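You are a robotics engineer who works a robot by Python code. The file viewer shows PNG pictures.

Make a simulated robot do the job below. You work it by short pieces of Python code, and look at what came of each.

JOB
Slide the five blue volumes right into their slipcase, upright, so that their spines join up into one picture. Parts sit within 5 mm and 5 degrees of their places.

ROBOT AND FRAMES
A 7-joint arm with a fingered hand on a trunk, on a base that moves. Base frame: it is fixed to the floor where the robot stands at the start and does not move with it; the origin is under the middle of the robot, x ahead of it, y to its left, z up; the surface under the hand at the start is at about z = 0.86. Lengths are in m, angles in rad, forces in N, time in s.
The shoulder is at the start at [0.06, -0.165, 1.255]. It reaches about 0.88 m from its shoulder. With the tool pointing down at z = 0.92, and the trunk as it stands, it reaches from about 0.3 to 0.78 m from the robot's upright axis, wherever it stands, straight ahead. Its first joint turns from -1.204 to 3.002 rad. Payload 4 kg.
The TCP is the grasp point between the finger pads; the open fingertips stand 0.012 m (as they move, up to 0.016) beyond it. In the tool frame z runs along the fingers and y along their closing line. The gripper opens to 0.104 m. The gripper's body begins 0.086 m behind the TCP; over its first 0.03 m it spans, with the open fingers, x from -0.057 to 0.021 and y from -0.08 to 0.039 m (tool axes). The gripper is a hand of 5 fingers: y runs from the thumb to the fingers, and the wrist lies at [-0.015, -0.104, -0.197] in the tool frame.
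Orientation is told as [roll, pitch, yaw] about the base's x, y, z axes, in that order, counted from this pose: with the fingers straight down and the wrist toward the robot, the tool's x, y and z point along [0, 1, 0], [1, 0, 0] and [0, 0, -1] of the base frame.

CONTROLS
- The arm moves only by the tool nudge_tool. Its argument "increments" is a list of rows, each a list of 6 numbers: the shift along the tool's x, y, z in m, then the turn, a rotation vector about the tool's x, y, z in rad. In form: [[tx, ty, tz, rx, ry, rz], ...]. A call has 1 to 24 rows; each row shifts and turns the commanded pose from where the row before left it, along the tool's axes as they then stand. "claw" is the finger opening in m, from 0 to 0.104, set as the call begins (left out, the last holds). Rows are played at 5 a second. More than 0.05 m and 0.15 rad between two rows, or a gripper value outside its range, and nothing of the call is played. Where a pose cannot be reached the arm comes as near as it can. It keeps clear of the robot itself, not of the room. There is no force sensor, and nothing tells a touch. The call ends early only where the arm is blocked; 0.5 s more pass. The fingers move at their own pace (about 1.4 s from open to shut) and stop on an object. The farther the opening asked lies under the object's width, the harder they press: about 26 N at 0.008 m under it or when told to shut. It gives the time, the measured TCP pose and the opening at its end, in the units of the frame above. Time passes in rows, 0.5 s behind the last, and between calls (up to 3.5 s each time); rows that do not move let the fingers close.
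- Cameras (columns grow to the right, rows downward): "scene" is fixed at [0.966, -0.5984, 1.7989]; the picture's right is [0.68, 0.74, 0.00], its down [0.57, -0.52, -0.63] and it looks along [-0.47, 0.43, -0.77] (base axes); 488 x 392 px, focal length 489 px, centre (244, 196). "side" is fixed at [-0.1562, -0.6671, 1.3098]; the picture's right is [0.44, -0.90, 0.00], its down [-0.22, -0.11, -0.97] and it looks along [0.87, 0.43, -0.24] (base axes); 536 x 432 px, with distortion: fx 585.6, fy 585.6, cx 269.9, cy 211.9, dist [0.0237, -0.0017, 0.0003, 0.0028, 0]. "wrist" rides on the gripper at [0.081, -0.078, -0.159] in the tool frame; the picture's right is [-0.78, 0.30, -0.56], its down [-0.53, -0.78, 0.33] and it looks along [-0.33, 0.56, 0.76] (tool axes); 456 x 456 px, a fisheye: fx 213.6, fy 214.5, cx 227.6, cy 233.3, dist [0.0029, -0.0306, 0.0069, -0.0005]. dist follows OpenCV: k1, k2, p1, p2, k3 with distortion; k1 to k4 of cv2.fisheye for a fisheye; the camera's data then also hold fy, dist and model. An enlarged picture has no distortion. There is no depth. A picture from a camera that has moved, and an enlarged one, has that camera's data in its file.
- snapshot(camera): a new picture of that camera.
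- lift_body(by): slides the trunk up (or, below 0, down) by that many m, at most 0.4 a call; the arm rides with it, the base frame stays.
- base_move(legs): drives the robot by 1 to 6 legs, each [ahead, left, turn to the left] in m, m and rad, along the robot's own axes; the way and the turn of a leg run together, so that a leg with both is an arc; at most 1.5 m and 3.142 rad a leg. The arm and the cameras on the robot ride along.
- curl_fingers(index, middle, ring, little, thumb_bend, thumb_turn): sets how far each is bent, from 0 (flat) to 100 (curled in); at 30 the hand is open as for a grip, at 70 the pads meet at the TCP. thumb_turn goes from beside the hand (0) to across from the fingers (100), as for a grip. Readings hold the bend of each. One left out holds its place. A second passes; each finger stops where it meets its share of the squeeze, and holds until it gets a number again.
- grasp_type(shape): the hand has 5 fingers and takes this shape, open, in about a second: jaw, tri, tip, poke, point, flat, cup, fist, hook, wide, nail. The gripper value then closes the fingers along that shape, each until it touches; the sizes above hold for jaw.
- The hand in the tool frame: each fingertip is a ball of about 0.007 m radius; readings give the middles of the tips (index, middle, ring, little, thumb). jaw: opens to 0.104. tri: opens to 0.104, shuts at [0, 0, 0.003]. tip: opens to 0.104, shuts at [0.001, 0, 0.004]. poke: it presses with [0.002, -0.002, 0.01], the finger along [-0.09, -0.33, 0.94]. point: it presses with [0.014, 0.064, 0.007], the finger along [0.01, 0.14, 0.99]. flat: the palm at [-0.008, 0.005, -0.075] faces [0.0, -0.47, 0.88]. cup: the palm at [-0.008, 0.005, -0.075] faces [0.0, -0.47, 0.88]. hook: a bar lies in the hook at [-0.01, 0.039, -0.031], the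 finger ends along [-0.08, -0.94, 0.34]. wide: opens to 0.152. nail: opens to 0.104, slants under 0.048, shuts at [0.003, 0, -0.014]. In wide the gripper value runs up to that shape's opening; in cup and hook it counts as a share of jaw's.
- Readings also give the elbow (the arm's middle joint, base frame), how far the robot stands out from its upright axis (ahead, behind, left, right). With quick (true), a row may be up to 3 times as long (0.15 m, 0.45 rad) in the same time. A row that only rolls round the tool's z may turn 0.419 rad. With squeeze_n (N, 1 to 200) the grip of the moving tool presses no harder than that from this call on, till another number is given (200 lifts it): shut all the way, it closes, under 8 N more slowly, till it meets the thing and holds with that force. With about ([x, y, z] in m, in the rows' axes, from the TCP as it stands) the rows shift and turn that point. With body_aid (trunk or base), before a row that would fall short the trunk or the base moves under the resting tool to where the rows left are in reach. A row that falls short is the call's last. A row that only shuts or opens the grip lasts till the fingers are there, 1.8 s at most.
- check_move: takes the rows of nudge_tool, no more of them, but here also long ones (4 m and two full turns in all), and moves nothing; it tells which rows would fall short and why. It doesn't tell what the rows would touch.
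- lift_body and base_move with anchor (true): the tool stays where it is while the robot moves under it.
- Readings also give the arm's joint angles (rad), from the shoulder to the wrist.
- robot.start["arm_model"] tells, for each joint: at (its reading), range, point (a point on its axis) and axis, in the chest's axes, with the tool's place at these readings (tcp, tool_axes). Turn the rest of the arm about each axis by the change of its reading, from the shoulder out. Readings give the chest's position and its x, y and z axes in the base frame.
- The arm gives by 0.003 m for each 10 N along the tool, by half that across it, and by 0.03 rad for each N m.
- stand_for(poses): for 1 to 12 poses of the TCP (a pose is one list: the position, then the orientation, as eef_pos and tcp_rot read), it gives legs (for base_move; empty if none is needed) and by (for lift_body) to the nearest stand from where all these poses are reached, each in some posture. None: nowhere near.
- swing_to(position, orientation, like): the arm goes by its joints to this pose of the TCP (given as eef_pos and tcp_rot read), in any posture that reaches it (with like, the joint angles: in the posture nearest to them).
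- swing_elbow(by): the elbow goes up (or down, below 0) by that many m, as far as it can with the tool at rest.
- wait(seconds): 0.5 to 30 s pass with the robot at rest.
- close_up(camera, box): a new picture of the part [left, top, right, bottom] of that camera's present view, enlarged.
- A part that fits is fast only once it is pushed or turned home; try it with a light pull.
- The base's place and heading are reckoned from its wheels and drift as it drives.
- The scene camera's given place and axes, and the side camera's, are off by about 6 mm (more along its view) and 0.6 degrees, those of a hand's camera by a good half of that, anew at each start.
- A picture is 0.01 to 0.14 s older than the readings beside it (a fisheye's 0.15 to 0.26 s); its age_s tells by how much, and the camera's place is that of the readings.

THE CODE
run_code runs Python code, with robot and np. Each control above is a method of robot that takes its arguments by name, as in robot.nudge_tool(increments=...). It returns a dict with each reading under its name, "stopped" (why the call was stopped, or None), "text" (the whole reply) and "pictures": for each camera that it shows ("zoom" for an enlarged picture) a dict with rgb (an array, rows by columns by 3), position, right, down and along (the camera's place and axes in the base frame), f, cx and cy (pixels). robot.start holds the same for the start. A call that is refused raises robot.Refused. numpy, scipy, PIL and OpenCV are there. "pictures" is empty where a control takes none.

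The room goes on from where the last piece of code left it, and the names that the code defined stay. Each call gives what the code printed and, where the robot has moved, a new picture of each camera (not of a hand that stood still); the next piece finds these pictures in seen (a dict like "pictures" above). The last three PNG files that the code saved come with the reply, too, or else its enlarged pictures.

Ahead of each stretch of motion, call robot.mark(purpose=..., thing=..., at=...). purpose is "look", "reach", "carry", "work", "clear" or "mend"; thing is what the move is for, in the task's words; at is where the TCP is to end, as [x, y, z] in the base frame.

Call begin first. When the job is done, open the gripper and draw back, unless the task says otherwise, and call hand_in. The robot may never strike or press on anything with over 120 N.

Request:
begin()

```text
The code runs in /workdir/runs/start0.
t: 0.0
eef_pos: [0.5172, -0.0671, 1.2201]
tcp_rot: [0.002, 0.001, 0.0]
finger_gap: 0.1034
shape: jaw
bend: [30.0, 30.0, 30.0, 30.0, 30.0, 97.0]
fingertips: [[0.0058, 0.0584, 0.0032], [-0.0118, 0.059, 0.0044], [-0.0276, 0.0589, -0.0006], [-0.0428, 0.0577, -0.0185], [0.0005, -0.0594, 0.0024]]
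joint angles: [1.897, 0.723, -1.436, 1.979, -1.822, 1.592, -1.904]
elbow: [0.3141, -0.3746, 1.3437]
trunk travel left (down, up): [-0.75, 0.16]
robot x, y, heading: [-0.0016, 0.0022, -0.006]
stands out: [0.594, 0.24, 0.24, 0.446]
chest position: [0.0032, -0.0026, 1.2549]
chest axes: [[1.0, 0.0, -0.0026], [0.0, 1.0, 0.0023], [0.0026, -0.0023, 1.0]]
at 0 s; pictures: scene, wrist, side
```

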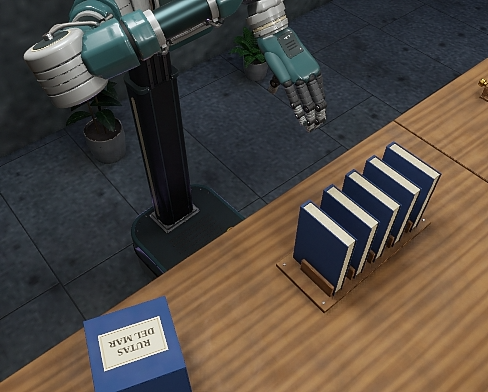

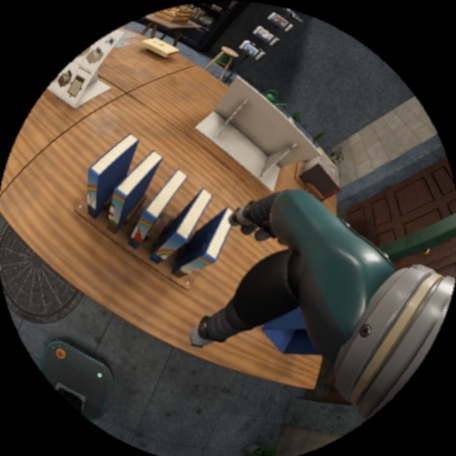

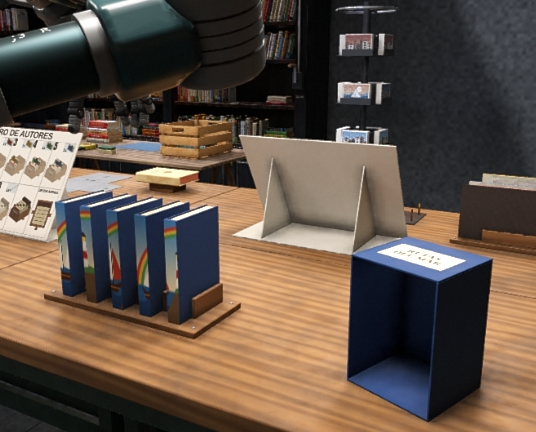

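```python
import json
from PIL import Image
S=robot.start
print(S.keys())
print(json.dumps(S['arm_model'],default=lambda o:np.array(o).tolist()))
for k,v in S['pictures'].items():
    print(k,{a:b for a,b in v.items() if a!='rgb'})
z1=robot.close_up(camera='side',box=[40,180,250,350])
print({a:b for a,b in z1['pictures']['zoom'].items() if a!='rgb'}, z1['pictures']['zoom']['rgb'].shape)
z2=robot.close_up(camera='side',box=[330,225,510,430])
z3=robot.close_up(camera='scene',box=[265,130,455,320])
```

```text
dict_keys(['stopped', 'text', 't', 'eef_pos', 'tcp_rot', 'finger_gap', 'shape', 'bend', 'fingertips', 'joint angles', 'elbow', 'trunk travel left (down, up)', 'robot x, y, heading', 'stands out', 'chest position', 'chest axes', 'pictures', 'arm_model'])
{"at": [1.89752, 0.72309, -1.43658, 1.9792, -1.82143, 1.59244, -1.90415], "range": [[-1.15192, 2.96706], [-0.40143, 2.56563], [-2.56563, 2.56563], [0.03491, 2.51327], [-2.86234, 2.86234], [-2.00713, 2.00713], [-3.00197, 3.00197]], "point": [[0.0568, -0.0921, 0.0003], [0.0568, -0.1621, 0.0004], [0.1292, -0.2295, 0.0253], [0.3096, -0.372, 0.0901], [0.3526, -0.2814, 0.119], [0.4065, -0.0758, 0.1652], [0.4398, -0.0759, 0.1214]], "axis": [[0.0, -1.0, 0.0023], [0.3233, -0.0022, -0.9463], [0.7095, -0.6611, 0.2439], [-0.4041, -0.0982, 0.9094], [0.248, 0.9452, 0.2122], [-0.7527, 0.3259, -0.572], [0.6043, -0.0025, -0.7967]], "slides": [false, false, false, false, false, false, false], "tcp": [0.5116, -0.0614, -0.0318], "tool_axes": [[0.0005, 1.0, -0.0028], [1.0, -0.0004, 0.0032], [0.0032, -0.0028, -1.0]]}
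scene {'position': array([ 0.966 , -0.5984,  1.7989]), 'right': array([0.6762, 0.7367, 0.    ]), 'down': array([ 0.5696, -0.5229, -0.6341]), 'along': array([-0.4672,  0.4288, -0.7732]), 'f': 488.8, 'cx': 244.0, 'cy': 196.0, 'age_s': 0.033}
wrist {'position': array([0.4387, 0.0152, 1.3785]), 'right': array([ 0.2964, -0.7771,  0.5553]), 'down': array([-0.7776, -0.5339, -0.3322]), 'along': array([ 0.5546, -0.3334, -0.7624]), 'f': 213.6, 'cx': 227.6, 'cy': 233.3, 'fy': 214.5, 'dist': array([ 0.0029, -0.0306,  0.0069, -0.0005]), 'model': 'fisheye', 'age_s': 0.224}
side {'position': array([-0.1562, -0.6671,  1.3098]), 'right': array([ 0.4415, -0.8973,  0.    ]), 'down': array([-0.2157, -0.1061, -0.9707]), 'along': array([ 0.8709,  0.4286, -0.2404]), 'f': 585.6, 'cx': 269.9, 'cy': 211.9, 'fy': 585.6, 'dist': array([ 0.0237, -0.0017,  0.0003,  0.0028,  0.    ]), 'model': 'radial', 'age_s': 0.024}
{'position': array([-0.1562, -0.6671,  1.3098]), 'right': array([ 0.4415, -0.8973,  0.    ]), 'down': array([-0.2157, -0.1061, -0.9707]), 'along': array([ 0.8709,  0.4286, -0.2404]), 'f': 1495.1, 'cx': 586.7, 'cy': 81.6, 'age_s': 0.024} (434, 536, 3)
at 0 s; pictures: 002_zoom.png, 003_zoom.png, 004_zoom.png
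```

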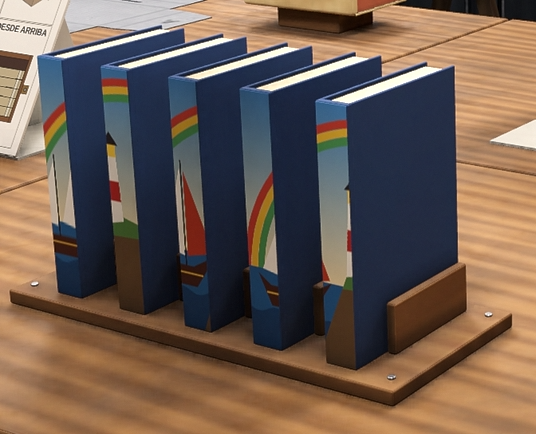

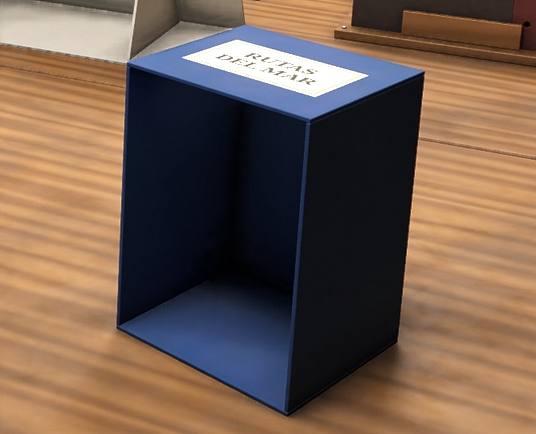

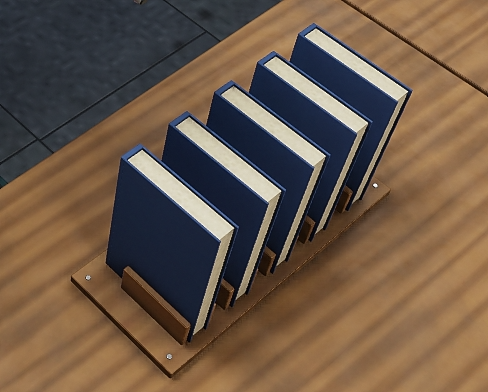

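```python
import cv2
from scipy.spatial.transform import Rotation as Rot
Z={}
def zoom(name,cam,box,scale=2):
    r=robot.close_up(camera=cam,box=box)
    p=r['pictures']['zoom']; Z[name]=p
    im=Image.fromarray(p['rgb']); im=im.resize((im.width*scale,im.height*scale),Image.BICUBIC); im.save(name+'.png')
    print(name,p['rgb'].shape,p['f'],p['cx'],p['cy'])
    return p
zoom('s1','side',[50,190,140,320]);zoom('s2','side',[125,195,245,345]);zoom('s3','side',[50,190,190,330])
```

```text
s1 (434, 536, 3) 1956.0 852.1 73.1
s2 (434, 536, 3) 1695.4 513.9 49.0
s3 (434, 536, 3) 1815.9 732.8 67.9
at 0 s; pictures: s1.png, s2.png, s3.png
```

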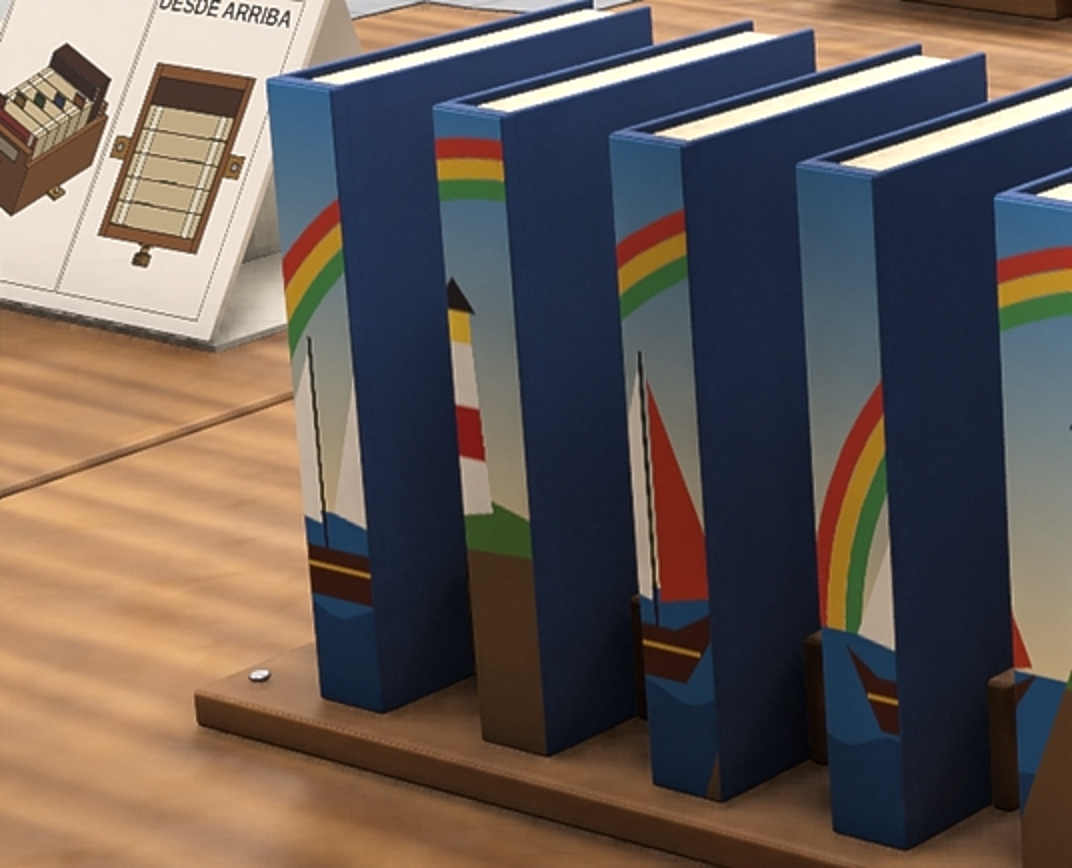

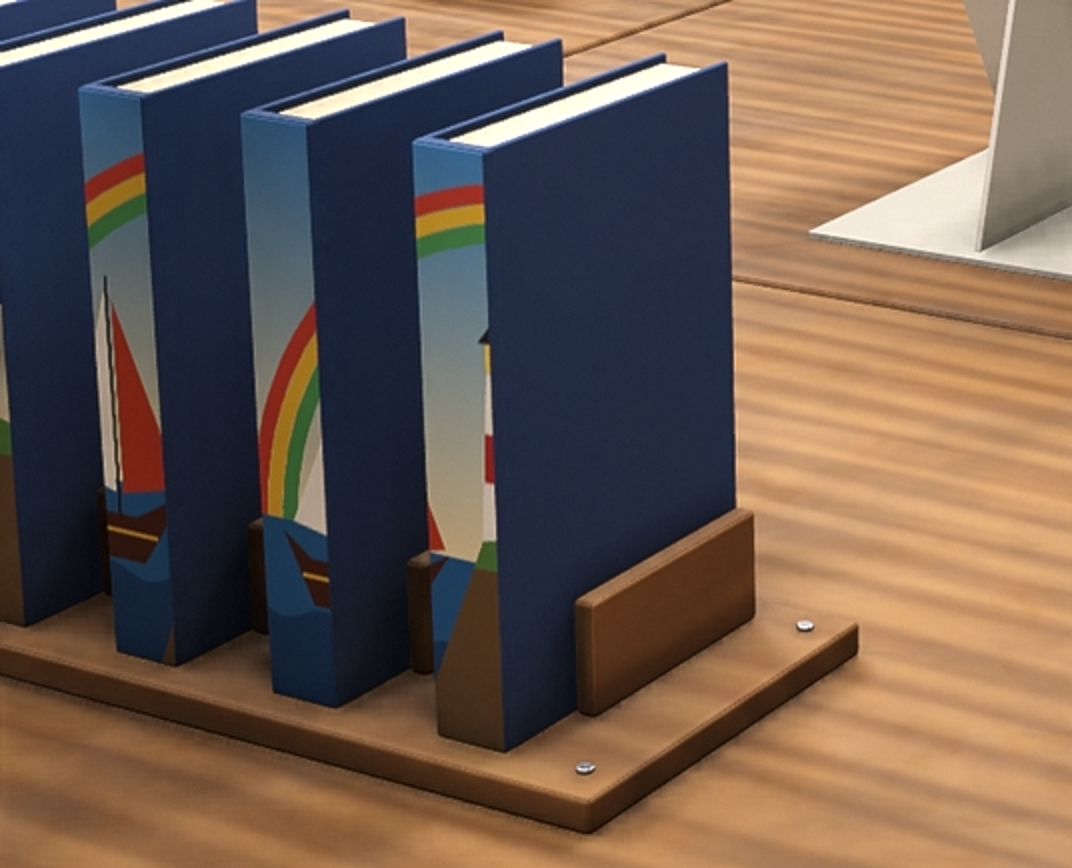

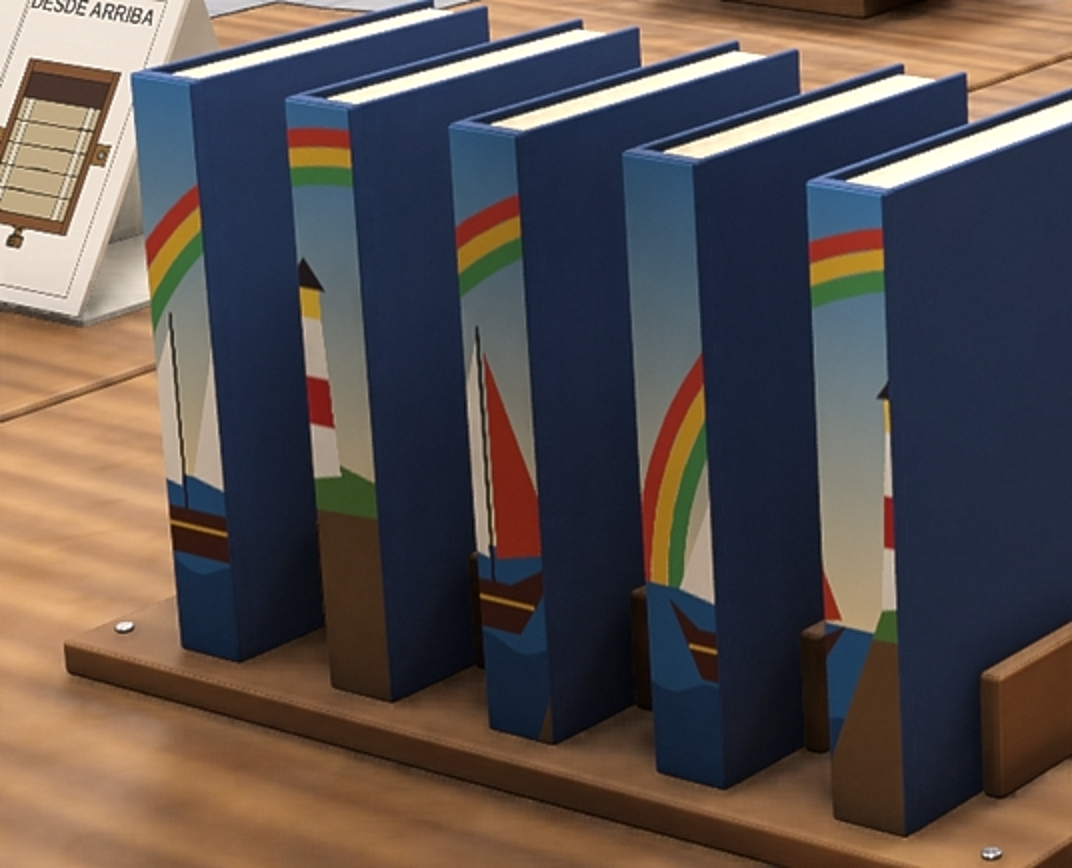

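```python
zoom('c1','scene',[270,190,410,320]);zoom('c2','scene',[320,130,450,260]);zoom('c3','scene',[70,285,205,392])
```

```text
c1 (392, 488, 3) 1474.1 -45.5 18.1
c2 (392, 488, 3) 1474.1 -181.2 199.0
c3 (392, 488, 3) 1767.1 629.0 -316.5
at 0 s; pictures: c1.png, c2.png, c3.png
```

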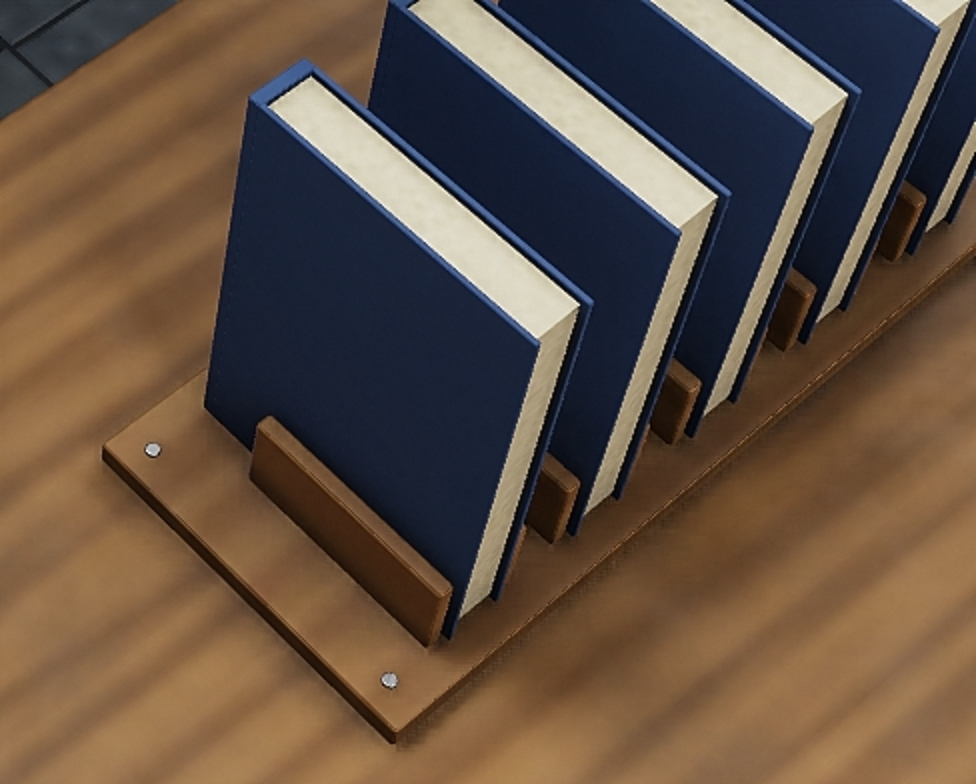

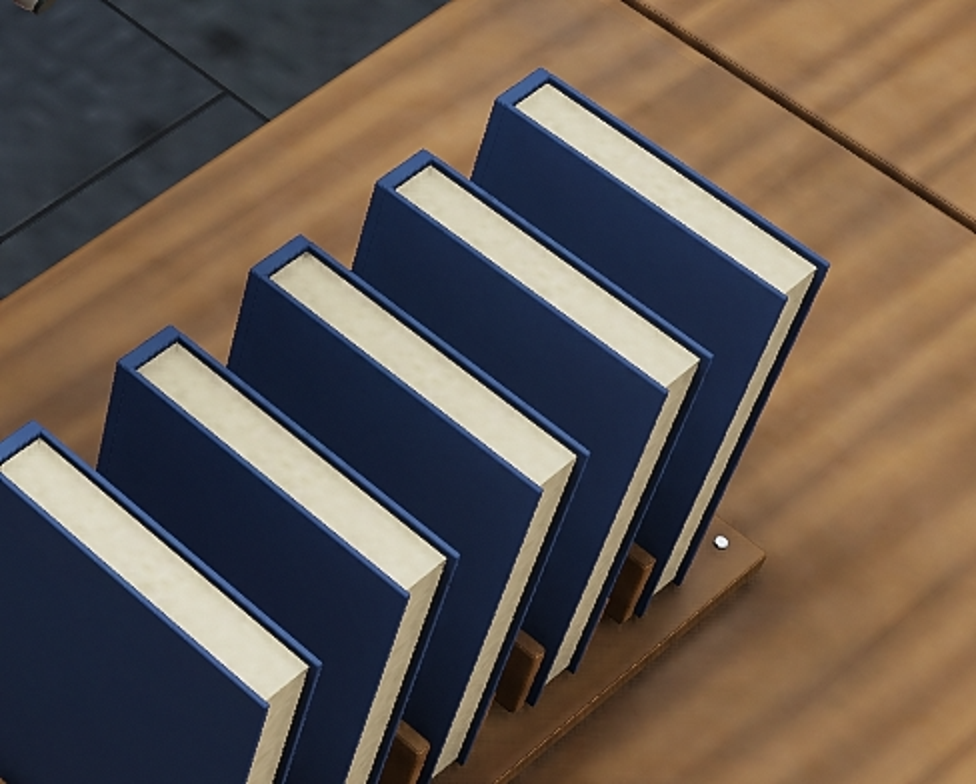

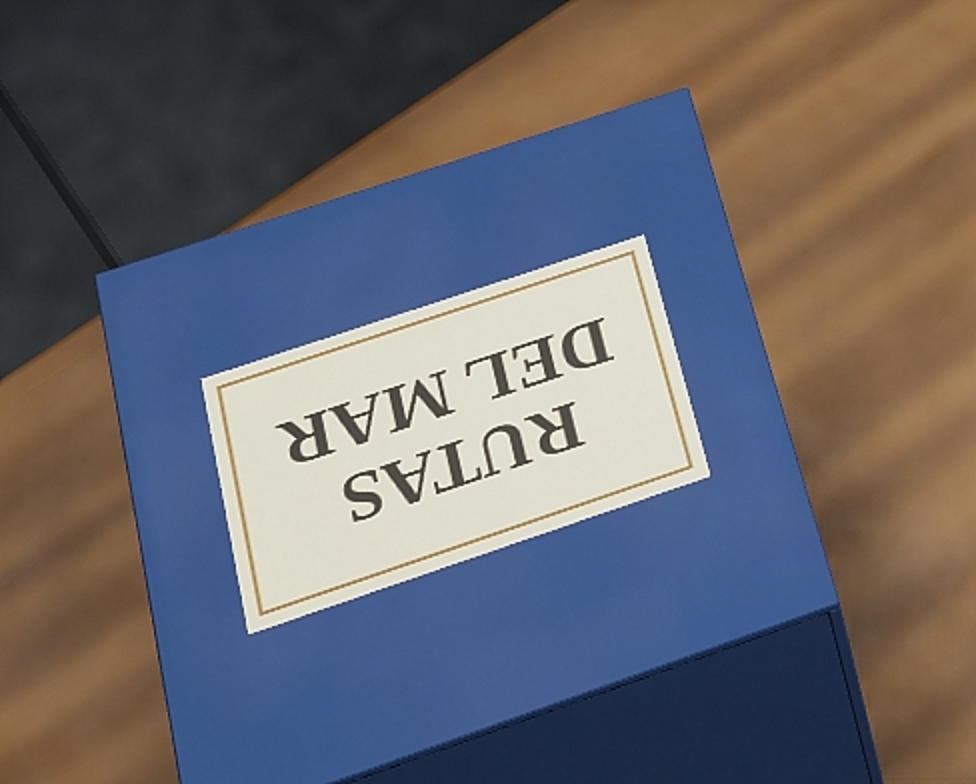

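```python
zoom('s4','side',[340,228,500,330]);zoom('s5','side',[340,325,500,430]);zoom('w1','wrist',[70,120,250,300])
```

```text
s4 (434, 536, 3) 1978.2 -236.0 -9.2
s5 (434, 536, 3) 1977.1 -234.8 -314.6
w1 (456, 456, 3) 383.7 411.0 297.0
at 0 s; pictures: s4.png, s5.png, w1.png
```

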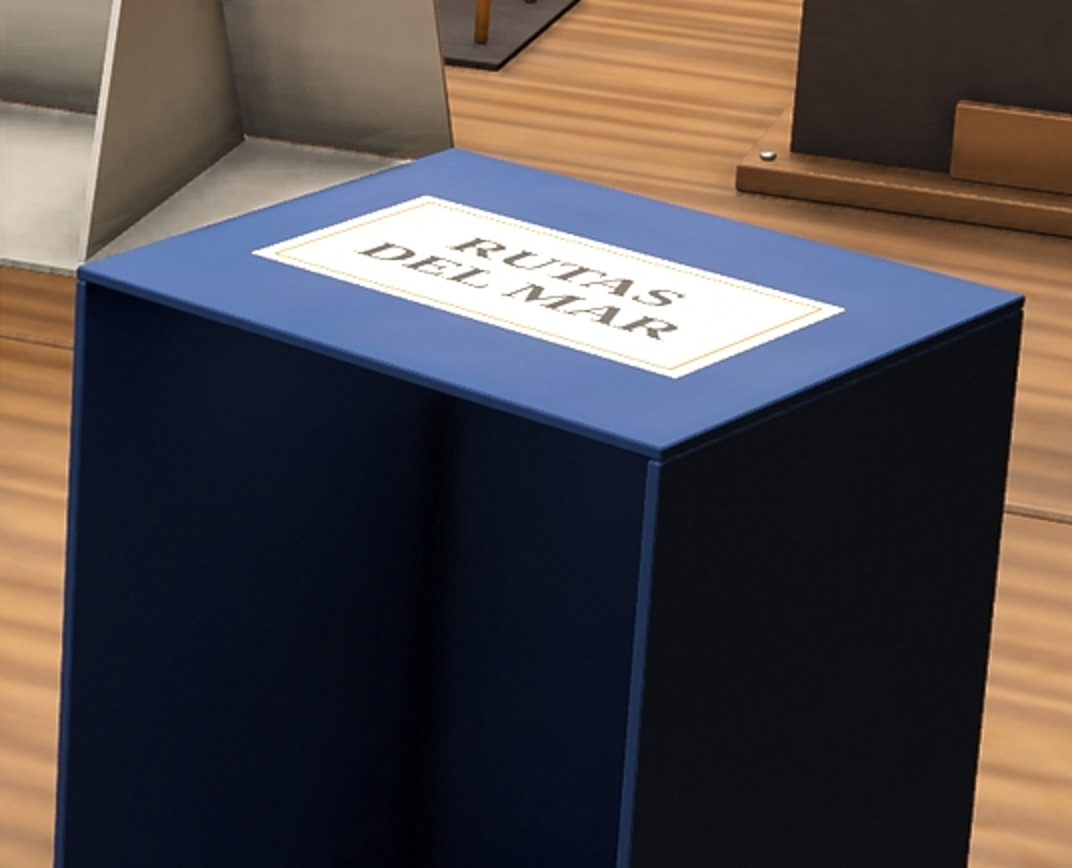

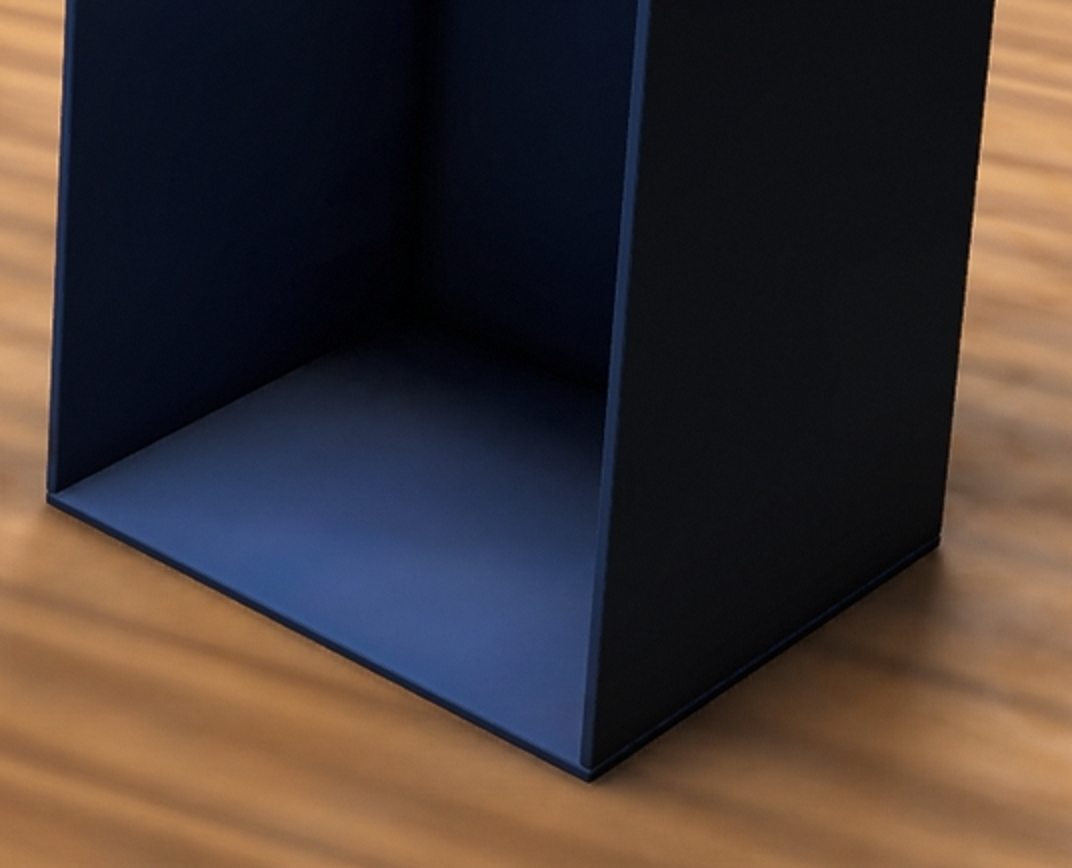

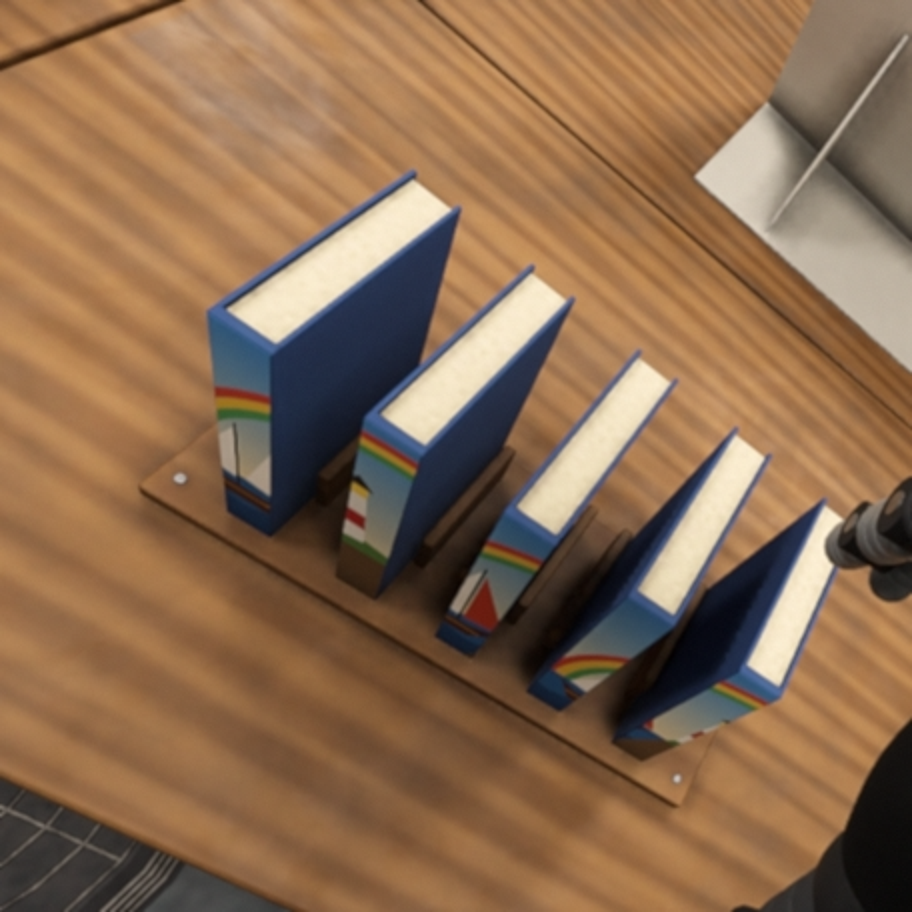

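```python
from scipy.optimize import least_squares
OBS=[]
def add(img,obj,**pts):
    for k,v in pts.items(): OBS.append((img,obj,k,np.array(v,float)/2))
add('s1','A',FLT=(267,79),FRT=(331,88),FRB=(384,713),FLB=(322,698),BRT=(651,7))
add('s1','B',FLT=(433,105),FRT=(502,115),FRB=(548,756),FLB=(483,739),BRT=(813,30),BLT=(751,22))
add('s1','C',FLT=(609,133),FRT=(682,143),FRB=(722,801),FLB=(654,784),BRT=(985,54),BLT=(920,45))
add('s1','D',FLT=(796,163),FRT=(875,174),FRB=(907,850),FLB=(834,831))
add('s2','C',FLT=(79,88),FRT=(141,96),FRB=(176,665),FLB=(117,651),BRT=(404,17),BLT=(348,10))
add('s2','D',FLT=(241,114),FRT=(309,123),FRB=(336,708),FLB=(273,692),BRT=(561,40),BLT=(502,32))
add('s2','E',FLT=(413,141),FRT=(486,151),FRB=(505,751),FLB=(439,734),BRT=(727,63),BLT=(664,54))
add('c1','E',FRT=(249,98),FLT=(305,59),BRT=(538,346),BLT=(594,302),FRB=(205,406),BRB=(450,640),BLB=(497,601))
add('c1','D',BRT=(679,234),BLT=(731,194),BRB=(574,536),BLB=(619,499))
add('c1','C',BRT=(812,129),BLT=(861,92),BRB=(693,437),BLB=(736,402))
add('c2','A',FRT=(496,100),FLT=(541,68),BRT=(786,299),BLT=(830,266),BRB=(640,617),BLB=(680,585))
add('c2','B',FRT=(376,183),FLT=(423,149),BRT=(666,392),BLT=(713,356),BRB=(532,707),BLB=(573,673))
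add('c2','C',FRT=(250,270),FLT=(300,235),BRT=(541,490),BLT=(590,453))
add('c2','D',FRT=(118,362),FLT=(170,325),BRT=(408,596),BLT=(460,555))
add('c2','E',FLT=(33,421),BRT=(267,707),BLT=(322,663))
add('w1','A',FLT=(208,311),FRT=(273,352),BLT=(413,171),BRT=(461,209),FRB=(271,535),FLB=(228,512))
add('w1','B',FLT=(364,416),FRT=(420,455),BLT=(530,266),BRT=(575,299),FRB=(376,598),FLB=(337,576))
add('w1','C',FLT=(507,508),FRT=(556,542),BLT=(638,351),BRT=(677,381),FRB=(472,657),FLB=(437,636))
add('w1','D',FLT=(630,593),FRT=(674,622),BLT=(735,428),BRT=(771,456),FRB=(561,711),FLB=(529,691))
add('w1','E',FLT=(741,671),FRT=(780,697),BLT=(823,499),FRB=(644,760),FLB=(614,742))
add('s1','screw',FL=(260,676));add('w1','screw',FL=(180,478),FR=(677,778));add('s2','screw',FR=(585,767),BR=(805,625));add('c1','screw',FR=(153,450),BR=(390,680));add('c2','screw',BL=(721,542))
add('s4','case',FLT=(77,268),FRT=(661,450),BRT=(1025,297),BLT=(453,148));add('s5','case',FLB=(47,502),FRB=(590,782),BRB=(940,545))
add('c3','case',FLT=(689,87),FRT=(96,275),BLT=(838,604))
add('s4','label',FL=(252,252),FR=(677,378),BR=(846,309),BL=(427,195));add('c3','label',FL=(644,235),FR=(201,379),BR=(248,634),BL=(710,476))
P0={'scene':np.zeros(6),'side':np.zeros(6),'wrist':np.zeros(6),'bdim':np.array([.11,.025,.16]),'zb':np.array([.87]),'zt':np.array([.86]),
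 'case':np.array([.5,-.55,-.3]),'cdim':np.array([.12,.135,.17]),'label':np.array([.05,.1,.06,0]),'screw':np.array([.55,0,0,.12,.28,.872])}
for i,b in enumerate('ABCDE'): P0[b]=np.array([.5,.1-.05*i,0])
def camof(n): return {'s':'side','c':'scene','w':'wrist'}[n[0]]
def campose(p,cam,P):
    R=np.array([p['right'],p['down'],p['along']]).T
    U,_,Vt=np.linalg.svd(R);R=U@Vt
    d=P[cam]
    return p['position']+R@d[:3], R@Rot.from_rotvec(d[3:]).as_matrix()
def proj(p,cam,X,P):
    c,R=campose(p,cam,P); q=(np.asarray(X)-c)@R
    if p.get('model')=='fisheye':
        r=np.hypot(q[...,0],q[...,1]); th=np.arctan2(r,q[...,2]); k=p['dist']
        td=th*(1+k[0]*th**2+k[1]*th**4+k[2]*th**6+k[3]*th**8)
        return np.stack([p['f']*td*q[...,0]/r+p['cx'],p['fy']*td*q[...,1]/r+p['cy']],-1)
    x=q[...,0]/q[...,2];y=q[...,1]/q[...,2]
    if p.get('model')=='radial':
        k=p['dist'];r2=x*x+y*y;g=1+k[0]*r2+k[1]*r2**2
        x,y=x*g+2*k[2]*x*y+k[3]*(r2+2*x*x),y*g+k[2]*(r2+2*y*y)+2*k[3]*x*y
    return np.stack([p['f']*x+p['cx'],p.get('fy',p['f'])*y+p['cy']],-1)
def Rz(a): return Rot.from_euler('z',a).as_matrix()
def pt(obj,k,P):
    f=0 if k[0]=='F' else 1; s=.5 if k[1]=='L' else -.5
    if obj in 'ABCDE':
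        x,y,a=P[obj];d=P['bdim']
        return np.array([x,y,P['zb'][0]])+Rz(a)@np.array([f*d[0],s*d[1],d[2]*(k[2]=='T')])
    if obj=='case':
        x,y,a=P[obj];d=P['cdim']
        return np.array([x,y,P['zt'][0]])+Rz(a)@np.array([f*d[0],s*d[1],d[2]*(k[2]=='T')])
    if obj=='label':
        x,y,a=P['case'];d=P['label']
        return np.array([x,y,P['zt'][0]+P['cdim'][2]+.0003])+Rz(a)@np.array([d[2]+(f-.5)*d[0],d[3]+s*d[1],0])
    if obj=='screw':
        x,y,a,dx,dy,z=P['screw']
        return np.array([x,y,z])+Rz(a)@np.array([(f-.5)*dx,s*dy,0])
EXTRA=[]
def fit(P0,verbose=True):
    keys=list(P0);n=np.cumsum([0]+[len(P0[k]) for k in keys])
    un=lambda v:{k:v[n[i]:n[i+1]] for i,k in enumerate(keys)}
    def res(v):
        P=un(v);r=[]
        for img,obj,k,uv in OBS: r.append((proj(Z[img],camof(img),pt(obj,k,P),P)-uv)/(0.7))
        for c,s in(('scene',1),('side',1),('wrist',.55)):
            r.append(P[c]/(s*np.array([.004,.004,.007,.007,.007,.007])))
        for e in EXTRA: r.append(np.atleast_1d(e(P)))
        r.append((P['zt']-.86)/.01)
        return np.concatenate(r)
    s=least_squares(res,np.concatenate([P0[k] for k in keys]),x_scale=.01,loss='soft_l1',f_scale=2)
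    P=un(s.x); sd=un(np.sqrt(np.diag(np.linalg.pinv(s.jac.T@s.jac))))
    if verbose:
        for k in keys: print(k,P[k].round(4),sd[k].round(4))
        r=res(s.x)[:2*len(OBS)].reshape(-1,2)*.7
        print('rms',np.sqrt((r**2).mean()))
        for o,e in zip(OBS,r):
            if np.hypot(*e)>1.6: print(o[:3],e.round(1))
    return P
np.set_printoptions(suppress=True,linewidth=160)
P=fit(P0)
```

```text
scene [-0.0019 -0.0001 -0.0003  0.0061  0.0019 -0.0034] [0.0027 0.0026 0.0046 0.0011 0.0019 0.0021]
side [-0.0012  0.0021  0.0004 -0.0026  0.0002 -0.0032] [0.0028 0.0024 0.0047 0.0009 0.0027 0.0008]
wrist [ 0.0003 -0.0007  0.0001  0.0055 -0.0053  0.0031] [0.002  0.002  0.0026 0.0022 0.0019 0.0023]
bdim [0.1239 0.0247 0.1839] [0.0007 0.0002 0.001 ]
zb [0.876] [0.0031]
zt [0.8638] [0.0031]
case [ 0.5569 -0.4907 -0.3885] [0.0023 0.0026 0.003 ]
cdim [0.129  0.1368 0.1917] [0.0008 0.0008 0.0011]
label [ 0.0599  0.1     0.0631 -0.0002] [0.0004 0.0006 0.0004 0.0002]
screw [ 0.674   0.0184 -0.0454  0.1198  0.3365  0.8767] [0.0025 0.0024 0.003  0.0008 0.0018 0.0031]
A [ 0.6182  0.149  -0.0462] [0.0025 0.0027 0.0037]
B [ 0.6151  0.085  -0.0478] [0.0025 0.0024 0.0036]
C [ 0.6124  0.0209 -0.0459] [0.0024 0.0023 0.0033]
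D [ 0.6094 -0.0433 -0.0446] [0.0023 0.0021 0.0034]
E [ 0.6065 -0.1074 -0.044 ] [0.0023 0.0021 0.0034]
rms 0.4787747507712111
at 0 s; pictures: none, as the robot has not moved
```

```python
R0=np.array([[0,1,0],[1,0,0],[0,0,-1.]]).T
def rpy2R(r): return Rot.from_euler('xyz',r).as_matrix()@R0
def R2rpy(R): return Rot.from_matrix(R@R0.T).as_euler('xyz')
def Rhand(yaw,pitch=0,roll=0):
    B=np.array([[0,0,1],[0,-1,0],[1,0,0.]]).T
    return Rz(yaw)@Rot.from_euler('y',pitch).as_matrix()@Rot.from_euler('x',roll).as_matrix()@B
AM=S['arm_model']
def fk(q,chest):
    R=np.eye(3);t=np.zeros(3);pts=[]
    for i in range(7):
        a=np.array(AM['axis'][i]);a=a/np.linalg.norm(a);p=np.array(AM['point'][i])
        pts.append(R@p+t+chest)
        Ri=Rot.from_rotvec(a*(q[i]-AM['at'][i])).as_matrix()
        t=t+R@(p-Ri@p);R=R@Ri
    return R@np.array(AM['tcp'])+t+chest, R@np.array(AM['tool_axes']).T, np.array(pts)
rng=np.array(AM['range'])
def ik(p,R,q0,chest,w=0.02):
    def r(q):
        a,B,_=fk(q,chest)
        return np.r_[(a-p)*10,Rot.from_matrix(B@R.T).as_rotvec()*3,w*(q-q0)]
    s=least_squares(r,np.clip(q0,rng[:,0]+1e-3,rng[:,1]-1e-3),bounds=(rng[:,0],rng[:,1]))
    return s.x,np.linalg.norm(s.fun[:6])
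def rows_to(p0,Ra,wps,step=.04,rstep=.12):
    rows=[];p=np.array(p0,float);R=Ra
    for w in wps:
        p1,R1=np.array(w[0],float),w[1]; st=w[2] if len(w)>2 else step
        rv=Rot.from_matrix(R.T@R1).as_rotvec()
        n=max(1,int(np.ceil(max(np.linalg.norm(p1-p)/st,np.linalg.norm(rv)/rstep)-1e-9)))
        dp=(p1-p)/n
        for i in range(n):
            rows.append(np.r_[R.T@dp,rv/n].tolist());R=R@Rot.from_rotvec(rv/n).as_matrix()
        p=p1
    return rows
ch=np.array(S['chest position']);q0=np.array(S['joint angles'])
p_s=np.array(S['eef_pos']);R_s=rpy2R(S['tcp_rot'])
def bookpt(b,d,h,l=0): 
    x,y,a=P[b];return np.array([x,y,P['zb'][0]])+Rz(a)@np.array([d,l,h])
def casept(d,l,h):
    x,y,a=P['case'];return np.array([x,y,P['zt'][0]])+Rz(a)@np.array([d,l,h])
def ray(p,cam,uv):
    c,R=campose(p,cam,P);d=R@np.array([(uv[0]-p['cx'])/p['f'],(uv[1]-p['cy'])/p['f'],1]);return c,d/np.linalg.norm(d)
def onz(p,cam,uv,z):
    c,d=ray(p,cam,uv);return c+d*(z-c[2])/d[2]
print('table edge',[onz(S['pictures']['scene'],'scene',uv,.864).round(3) for uv in[(0,379),(240,224),(487,59)]])
for pitch in(0,.25,.5):
  for dz in (0,-.1):
    print('pitch',pitch,'dz',dz)
    c=ch+[0,0,dz];q=q0.copy()
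    Rt=Rhand(-.045,pitch);pt_=bookpt('D',-.04,.09)
    rv=Rot.from_matrix(R_s.T@Rt).as_rotvec()
    for s in np.linspace(0,1,12)[1:]:
        q,e=ik(p_s+(pt_-p_s)*s,R_s@Rot.from_rotvec(rv*s).as_matrix(),q,c)
    for nm,p,R in[('D',bookpt('D',.03,.09),Rt),('Dback',bookpt('D',-.11,.1),Rt),('pre',casept(-.115,.05,.095),Rhand(-.39,pitch)),('in',casept(-.01,-.05,.07),Rhand(-.39,pitch)),('A',bookpt('A',.03,.09),Rt)]:
        q,e=ik(p,R,q,c);print('  ',nm,q.round(2),round(e,4),'elbow',fk(q,c)[2][3].round(2))
    if dz==0: print(robot.check_move(increments=rows_to(p_s,R_s,[(pt_,Rt),(bookpt('D',.03,.09),Rt),(bookpt('D',-.11,.1),Rt),(casept(-.115,.05,.095),Rhand(-.39,pitch)),(casept(-.01,.05,.07),Rhand(-.39,pitch)),(bookpt('A',-.04,.09),Rt),(bookpt('A',.03,.09),Rt)],step=4,rstep=4))['text'])
```

```text
table edge [array([ 0.416, -0.719,  0.864]), array([ 0.452, -0.138,  0.864]), array([0.499, 0.902, 0.864])]
pitch 0 dz 0
   D [ 1.49 -0.13 -2.57  1.33 -2.49  1.85  1.03] 0.0001 elbow [ 0.39 -0.11  1.21]
   Dback [ 1.65 -0.25 -2.57  1.78 -2.14  2.01  1.37] 0.3301 elbow [ 0.39 -0.07  1.26]
   pre [ 1.47  0.78 -2.57  1.86 -2.86  2.01  1.18] 0.2602 elbow [ 0.31 -0.4   1.22]
   in [ 1.41  0.81 -2.57  1.42 -2.86  1.66  1.13] 0.4439 elbow [ 0.3 -0.4  1.2]
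   A [ 1.19 -0.4  -2.18  0.77 -2.86  1.84  0.59] 0.2469 elbow [ 0.34 -0.02  1.13]
would fall short: row 3, 4, 5, 6, 7 (row 3: joint 3, 6 at its end (1 is at the shoulder); short by 0.073 m and 0.0 rad; the last pose is in reach with the trunk moved by -0.15 m; with body_aid the robot looks for a place from which the rows are in reach)
fingertips at the last pose, as now bent (base frame): [[0.648, 0.091, 0.973], [0.649, 0.089, 0.956], [0.645, 0.09, 0.939], [0.626, 0.092, 0.924], [0.652, 0.207, 0.967]]
pitch 0 dz -0.1
   D [ 1.79 -0.13 -2.56  1.57 -2.33  1.83  1.04] 0.0001 elbow [ 0.39 -0.11  1.21]
   Dback [ 1.92 -0.3  -2.55  1.98 -1.98  2.01  1.43] 0.0002 elbow [ 0.37 -0.05  1.25]
   pre [ 1.8   0.94 -2.57  2.11 -2.86  2.01  0.94] 0.4173 elbow [ 0.27 -0.43  1.19]
   in [ 1.72  0.96 -2.57  1.69 -2.86  1.72  0.9 ] 0.5938 elbow [ 0.26 -0.44  1.17]
   A [ 1.35 -0.4  -2.04  0.87 -2.86  1.95  0.46] 0.003 elbow [ 0.36 -0.02  1.08]
pitch 0.25 dz 0
   D [ 1.51  0.02 -2.33  1.45 -2.55  1.82  0.74] 0.0001 elbow [ 0.4  -0.16  1.22]
   Dback [ 1.64 -0.15 -2.49  1.87 -2.18  2.01  1.2 ] 0.0002 elbow [ 0.39 -0.1   1.26]
   pre [ 1.58  0.89 -2.57  2.03 -2.86  1.93  0.96] 0.0553 elbow [ 0.28 -0.42  1.24]
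   in [ 1.57  0.95 -2.57  1.6  -2.86  1.5   0.84] 0.3054 elbow [ 0.27 -0.44  1.24]
   A [ 1.19 -0.4  -1.98  0.75 -2.86  1.81  0.35] 0.0639 elbow [ 0.34 -0.02  1.14]
would fall short: row 4, 7 (row 4: joint 3, 6 at its end (1 is at the shoulder); short by 0.273 m and 0.244 rad; another posture of the arm reaches the last pose; with body_aid the robot looks for a place from which the rows are in reach)
fingertips at the last pose, as now bent (base frame): [[0.649, 0.09, 0.972], [0.646, 0.09, 0.955], [0.638, 0.09, 0.94], [0.616, 0.093, 0.93], [0.652, 0.207, 0.966]]
pitch 0.25 dz -0.1
   D [ 1.77  0.05 -2.32  1.64 -2.39  1.83  0.71] 0.0001 elbow [ 0.4  -0.17  1.21]
   Dback [ 1.92 -0.1  -2.36  2.06 -2.05  2.01  1.14] 0.0002 elbow [ 0.38 -0.12  1.26]
   pre [ 1.88  1.06 -2.57  2.24 -2.86  1.98  0.71] 0.0557 elbow [ 0.23 -0.46  1.19]
   in [ 1.9   1.14 -2.57  1.82 -2.86  1.55  0.55] 0.3417 elbow [ 0.21 -0.47  1.19]
   A [ 1.51 -0.39 -2.08  0.97 -2.51  1.89  0.38] 0.0006 elbow [ 0.37 -0.02  1.13]
pitch 0.5 dz 0
   D [ 1.45  0.16 -2.06  1.5  -2.6   1.82  0.4 ] 0.0001 elbow [ 0.39 -0.2   1.21]
   Dback [ 1.62  0.04 -2.27  1.94 -2.24  2.01  0.89] 0.0003 elbow [ 0.4  -0.16  1.26]
   pre [ 1.72  0.99 -2.57  2.11 -2.75  1.77  0.71] 0.0004 elbow [ 0.26 -0.44  1.27]
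   in [ 1.71  1.12 -2.57  1.71 -2.86  1.35  0.54] 0.0001 elbow [ 0.22 -0.47  1.26]
   A [ 1.27 -0.4  -1.92  0.76 -2.66  1.78  0.17] 0.0017 elbow [ 0.35 -0.01  1.16]
every row is in reach
fingertips at the last pose, as now bent (base frame): [[0.651, 0.09, 0.971], [0.643, 0.09, 0.955], [0.632, 0.09, 0.942], [0.608, 0.093, 0.938], [0.652, 0.207, 0.966]]
pitch 0.5 dz -0.1
   D [ 1.72  0.18 -2.09  1.65 -2.37  1.84  0.39] 0.0001 elbow [ 0.4  -0.21  1.2 ]
   Dback [ 1.88  0.08 -2.17  2.08 -2.05  2.01  0.82] 0.0002 elbow [ 0.39 -0.18  1.25]
   pre [ 2.04  1.14 -2.57  2.28 -2.68  1.84  0.46] 0.0005 elbow [ 0.2  -0.47  1.21]
   in [ 2.03  1.3  -2.57  1.88 -2.82  1.42  0.23] 0.0002 elbow [ 0.16 -0.49  1.19]
   A [ 1.58 -0.36 -1.99  0.98 -2.34  1.85  0.2 ] 0.0006 elbow [ 0.37 -0.03  1.15]
at 0 s; pictures: scene, wrist, side
```

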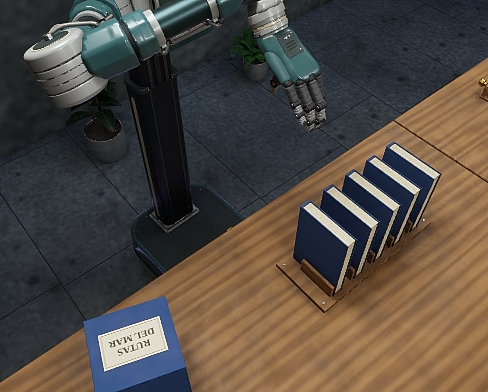

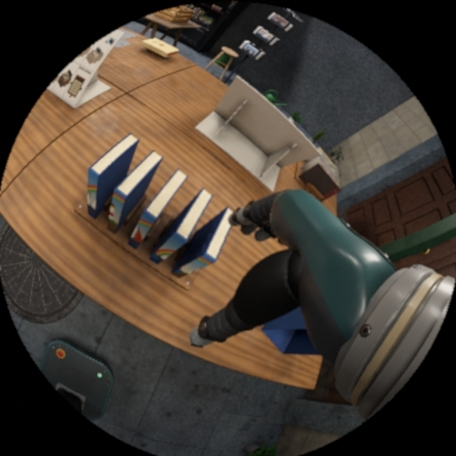

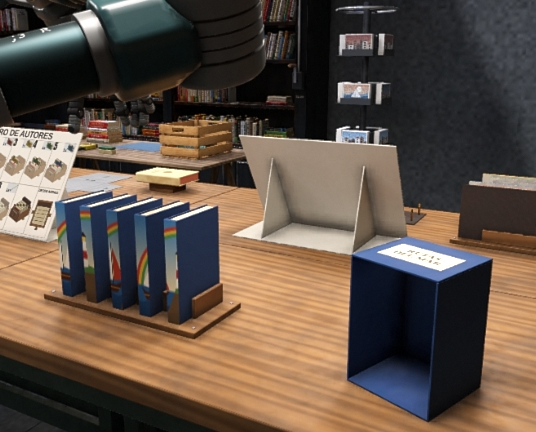

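```python
rs=np.random.RandomState(0)
def margin(q): return np.minimum(q-rng[:,0],rng[:,1]-q)
def ikm(p,R,q0,chest):
    mid=rng.mean(1);half=(rng[:,1]-rng[:,0])/2
    def r(q):
        a,B,_=fk(q,chest)
        return np.r_[(a-p)*30,Rot.from_matrix(B@R.T).as_rotvec()*10,0.1*np.exp(-margin(q)/.4)]
    s=least_squares(r,np.clip(q0,rng[:,0]+1e-3,rng[:,1]-1e-3),bounds=(rng[:,0],rng[:,1]),max_nfev=60)
    return s.x,np.linalg.norm(s.fun[:6])
import time;t0=time.time()
for pitch in(0,.3):
    Rt=Rhand(-.045,pitch)
    for nm,p,R in[('D',bookpt('D',.03,.09),Rt),('pre',casept(-.115,.0,.095),Rhand(-.39,pitch)),('A',bookpt('A',.03,.09),Rt)]:
        sols=[]
        for k in range(8):
            q,e=ikm(p,R,rs.uniform(rng[:,0],rng[:,1]),ch)
            if e<.02 and not any(np.abs(q-s).max()<.3 for s in sols): sols.append(q)
        for q in sols: print(pitch,nm,q.round(2),margin(q).min().round(2),fk(q,ch)[2][3].round(2))
print(time.time()-t0)
```

```text
0 D [ 1.43 -0.06 -2.44  1.33 -2.64  1.9   0.94] 0.11 [ 0.39 -0.13  1.19]
0 D [ 1.02  0.19 -1.75  1.33 -0.33 -1.94 -2.74] 0.06 [ 0.35 -0.21  1.08]
0 D [ 0.44  0.01 -0.83  1.33  1.9   1.48 -0.05] 0.41 [ 0.22 -0.15  0.95]
0 pre [-0.18 -0.1   0.43  1.91 -1.38 -0.61  2.89] 0.11 [ 0.02 -0.14  0.92]
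0 pre [ 1.36 -0.35  2.46  1.91  1.17 -1.11 -0.88] 0.06 [ 0.37 -0.06  1.17]
0 pre [ 0.36  1.16 -1.2   1.91 -0.55 -1.85 -2.59] 0.16 [ 0.12 -0.47  1.12]
0 pre [-0.3   0.4   0.04  1.91  1.98  1.13 -0.04] 0.6 [-0.01 -0.3   0.95]
0.3 D [ 0.39 -0.07 -0.66  1.47 -1.11 -1.47  2.67] 0.33 [ 0.21 -0.13  0.95]
0.3 D [ 0.44 -0.02 -0.74  1.47  2.11  1.53 -0.43] 0.38 [ 0.22 -0.15  0.95]
0.3 D [ 1.53  0.03 -2.33  1.47 -2.51  1.79  0.71] 0.21 [ 0.4  -0.16  1.23]
0.3 pre [-0.27  0.42  0.1   2.06  2.35  1.25 -0.5 ] 0.45 [-0.   -0.31  0.95]
0.3 pre [ 1.02  1.28 -1.85  2.06 -0.12 -1.81 -2.61] 0.19 [ 0.16 -0.48  1.19]
0.3 pre [-0.23  0.17  0.26  2.06 -0.86 -1.05  2.44] 0.45 [ 0.   -0.23  0.93]
0.3 A [ 1.11 -0.4  -1.77  0.71  0.07 -1.8  -2.92] 0.0 [ 0.33 -0.01  1.12]
5.864574193954468
at 0 s; pictures: none, as the robot has not moved
```

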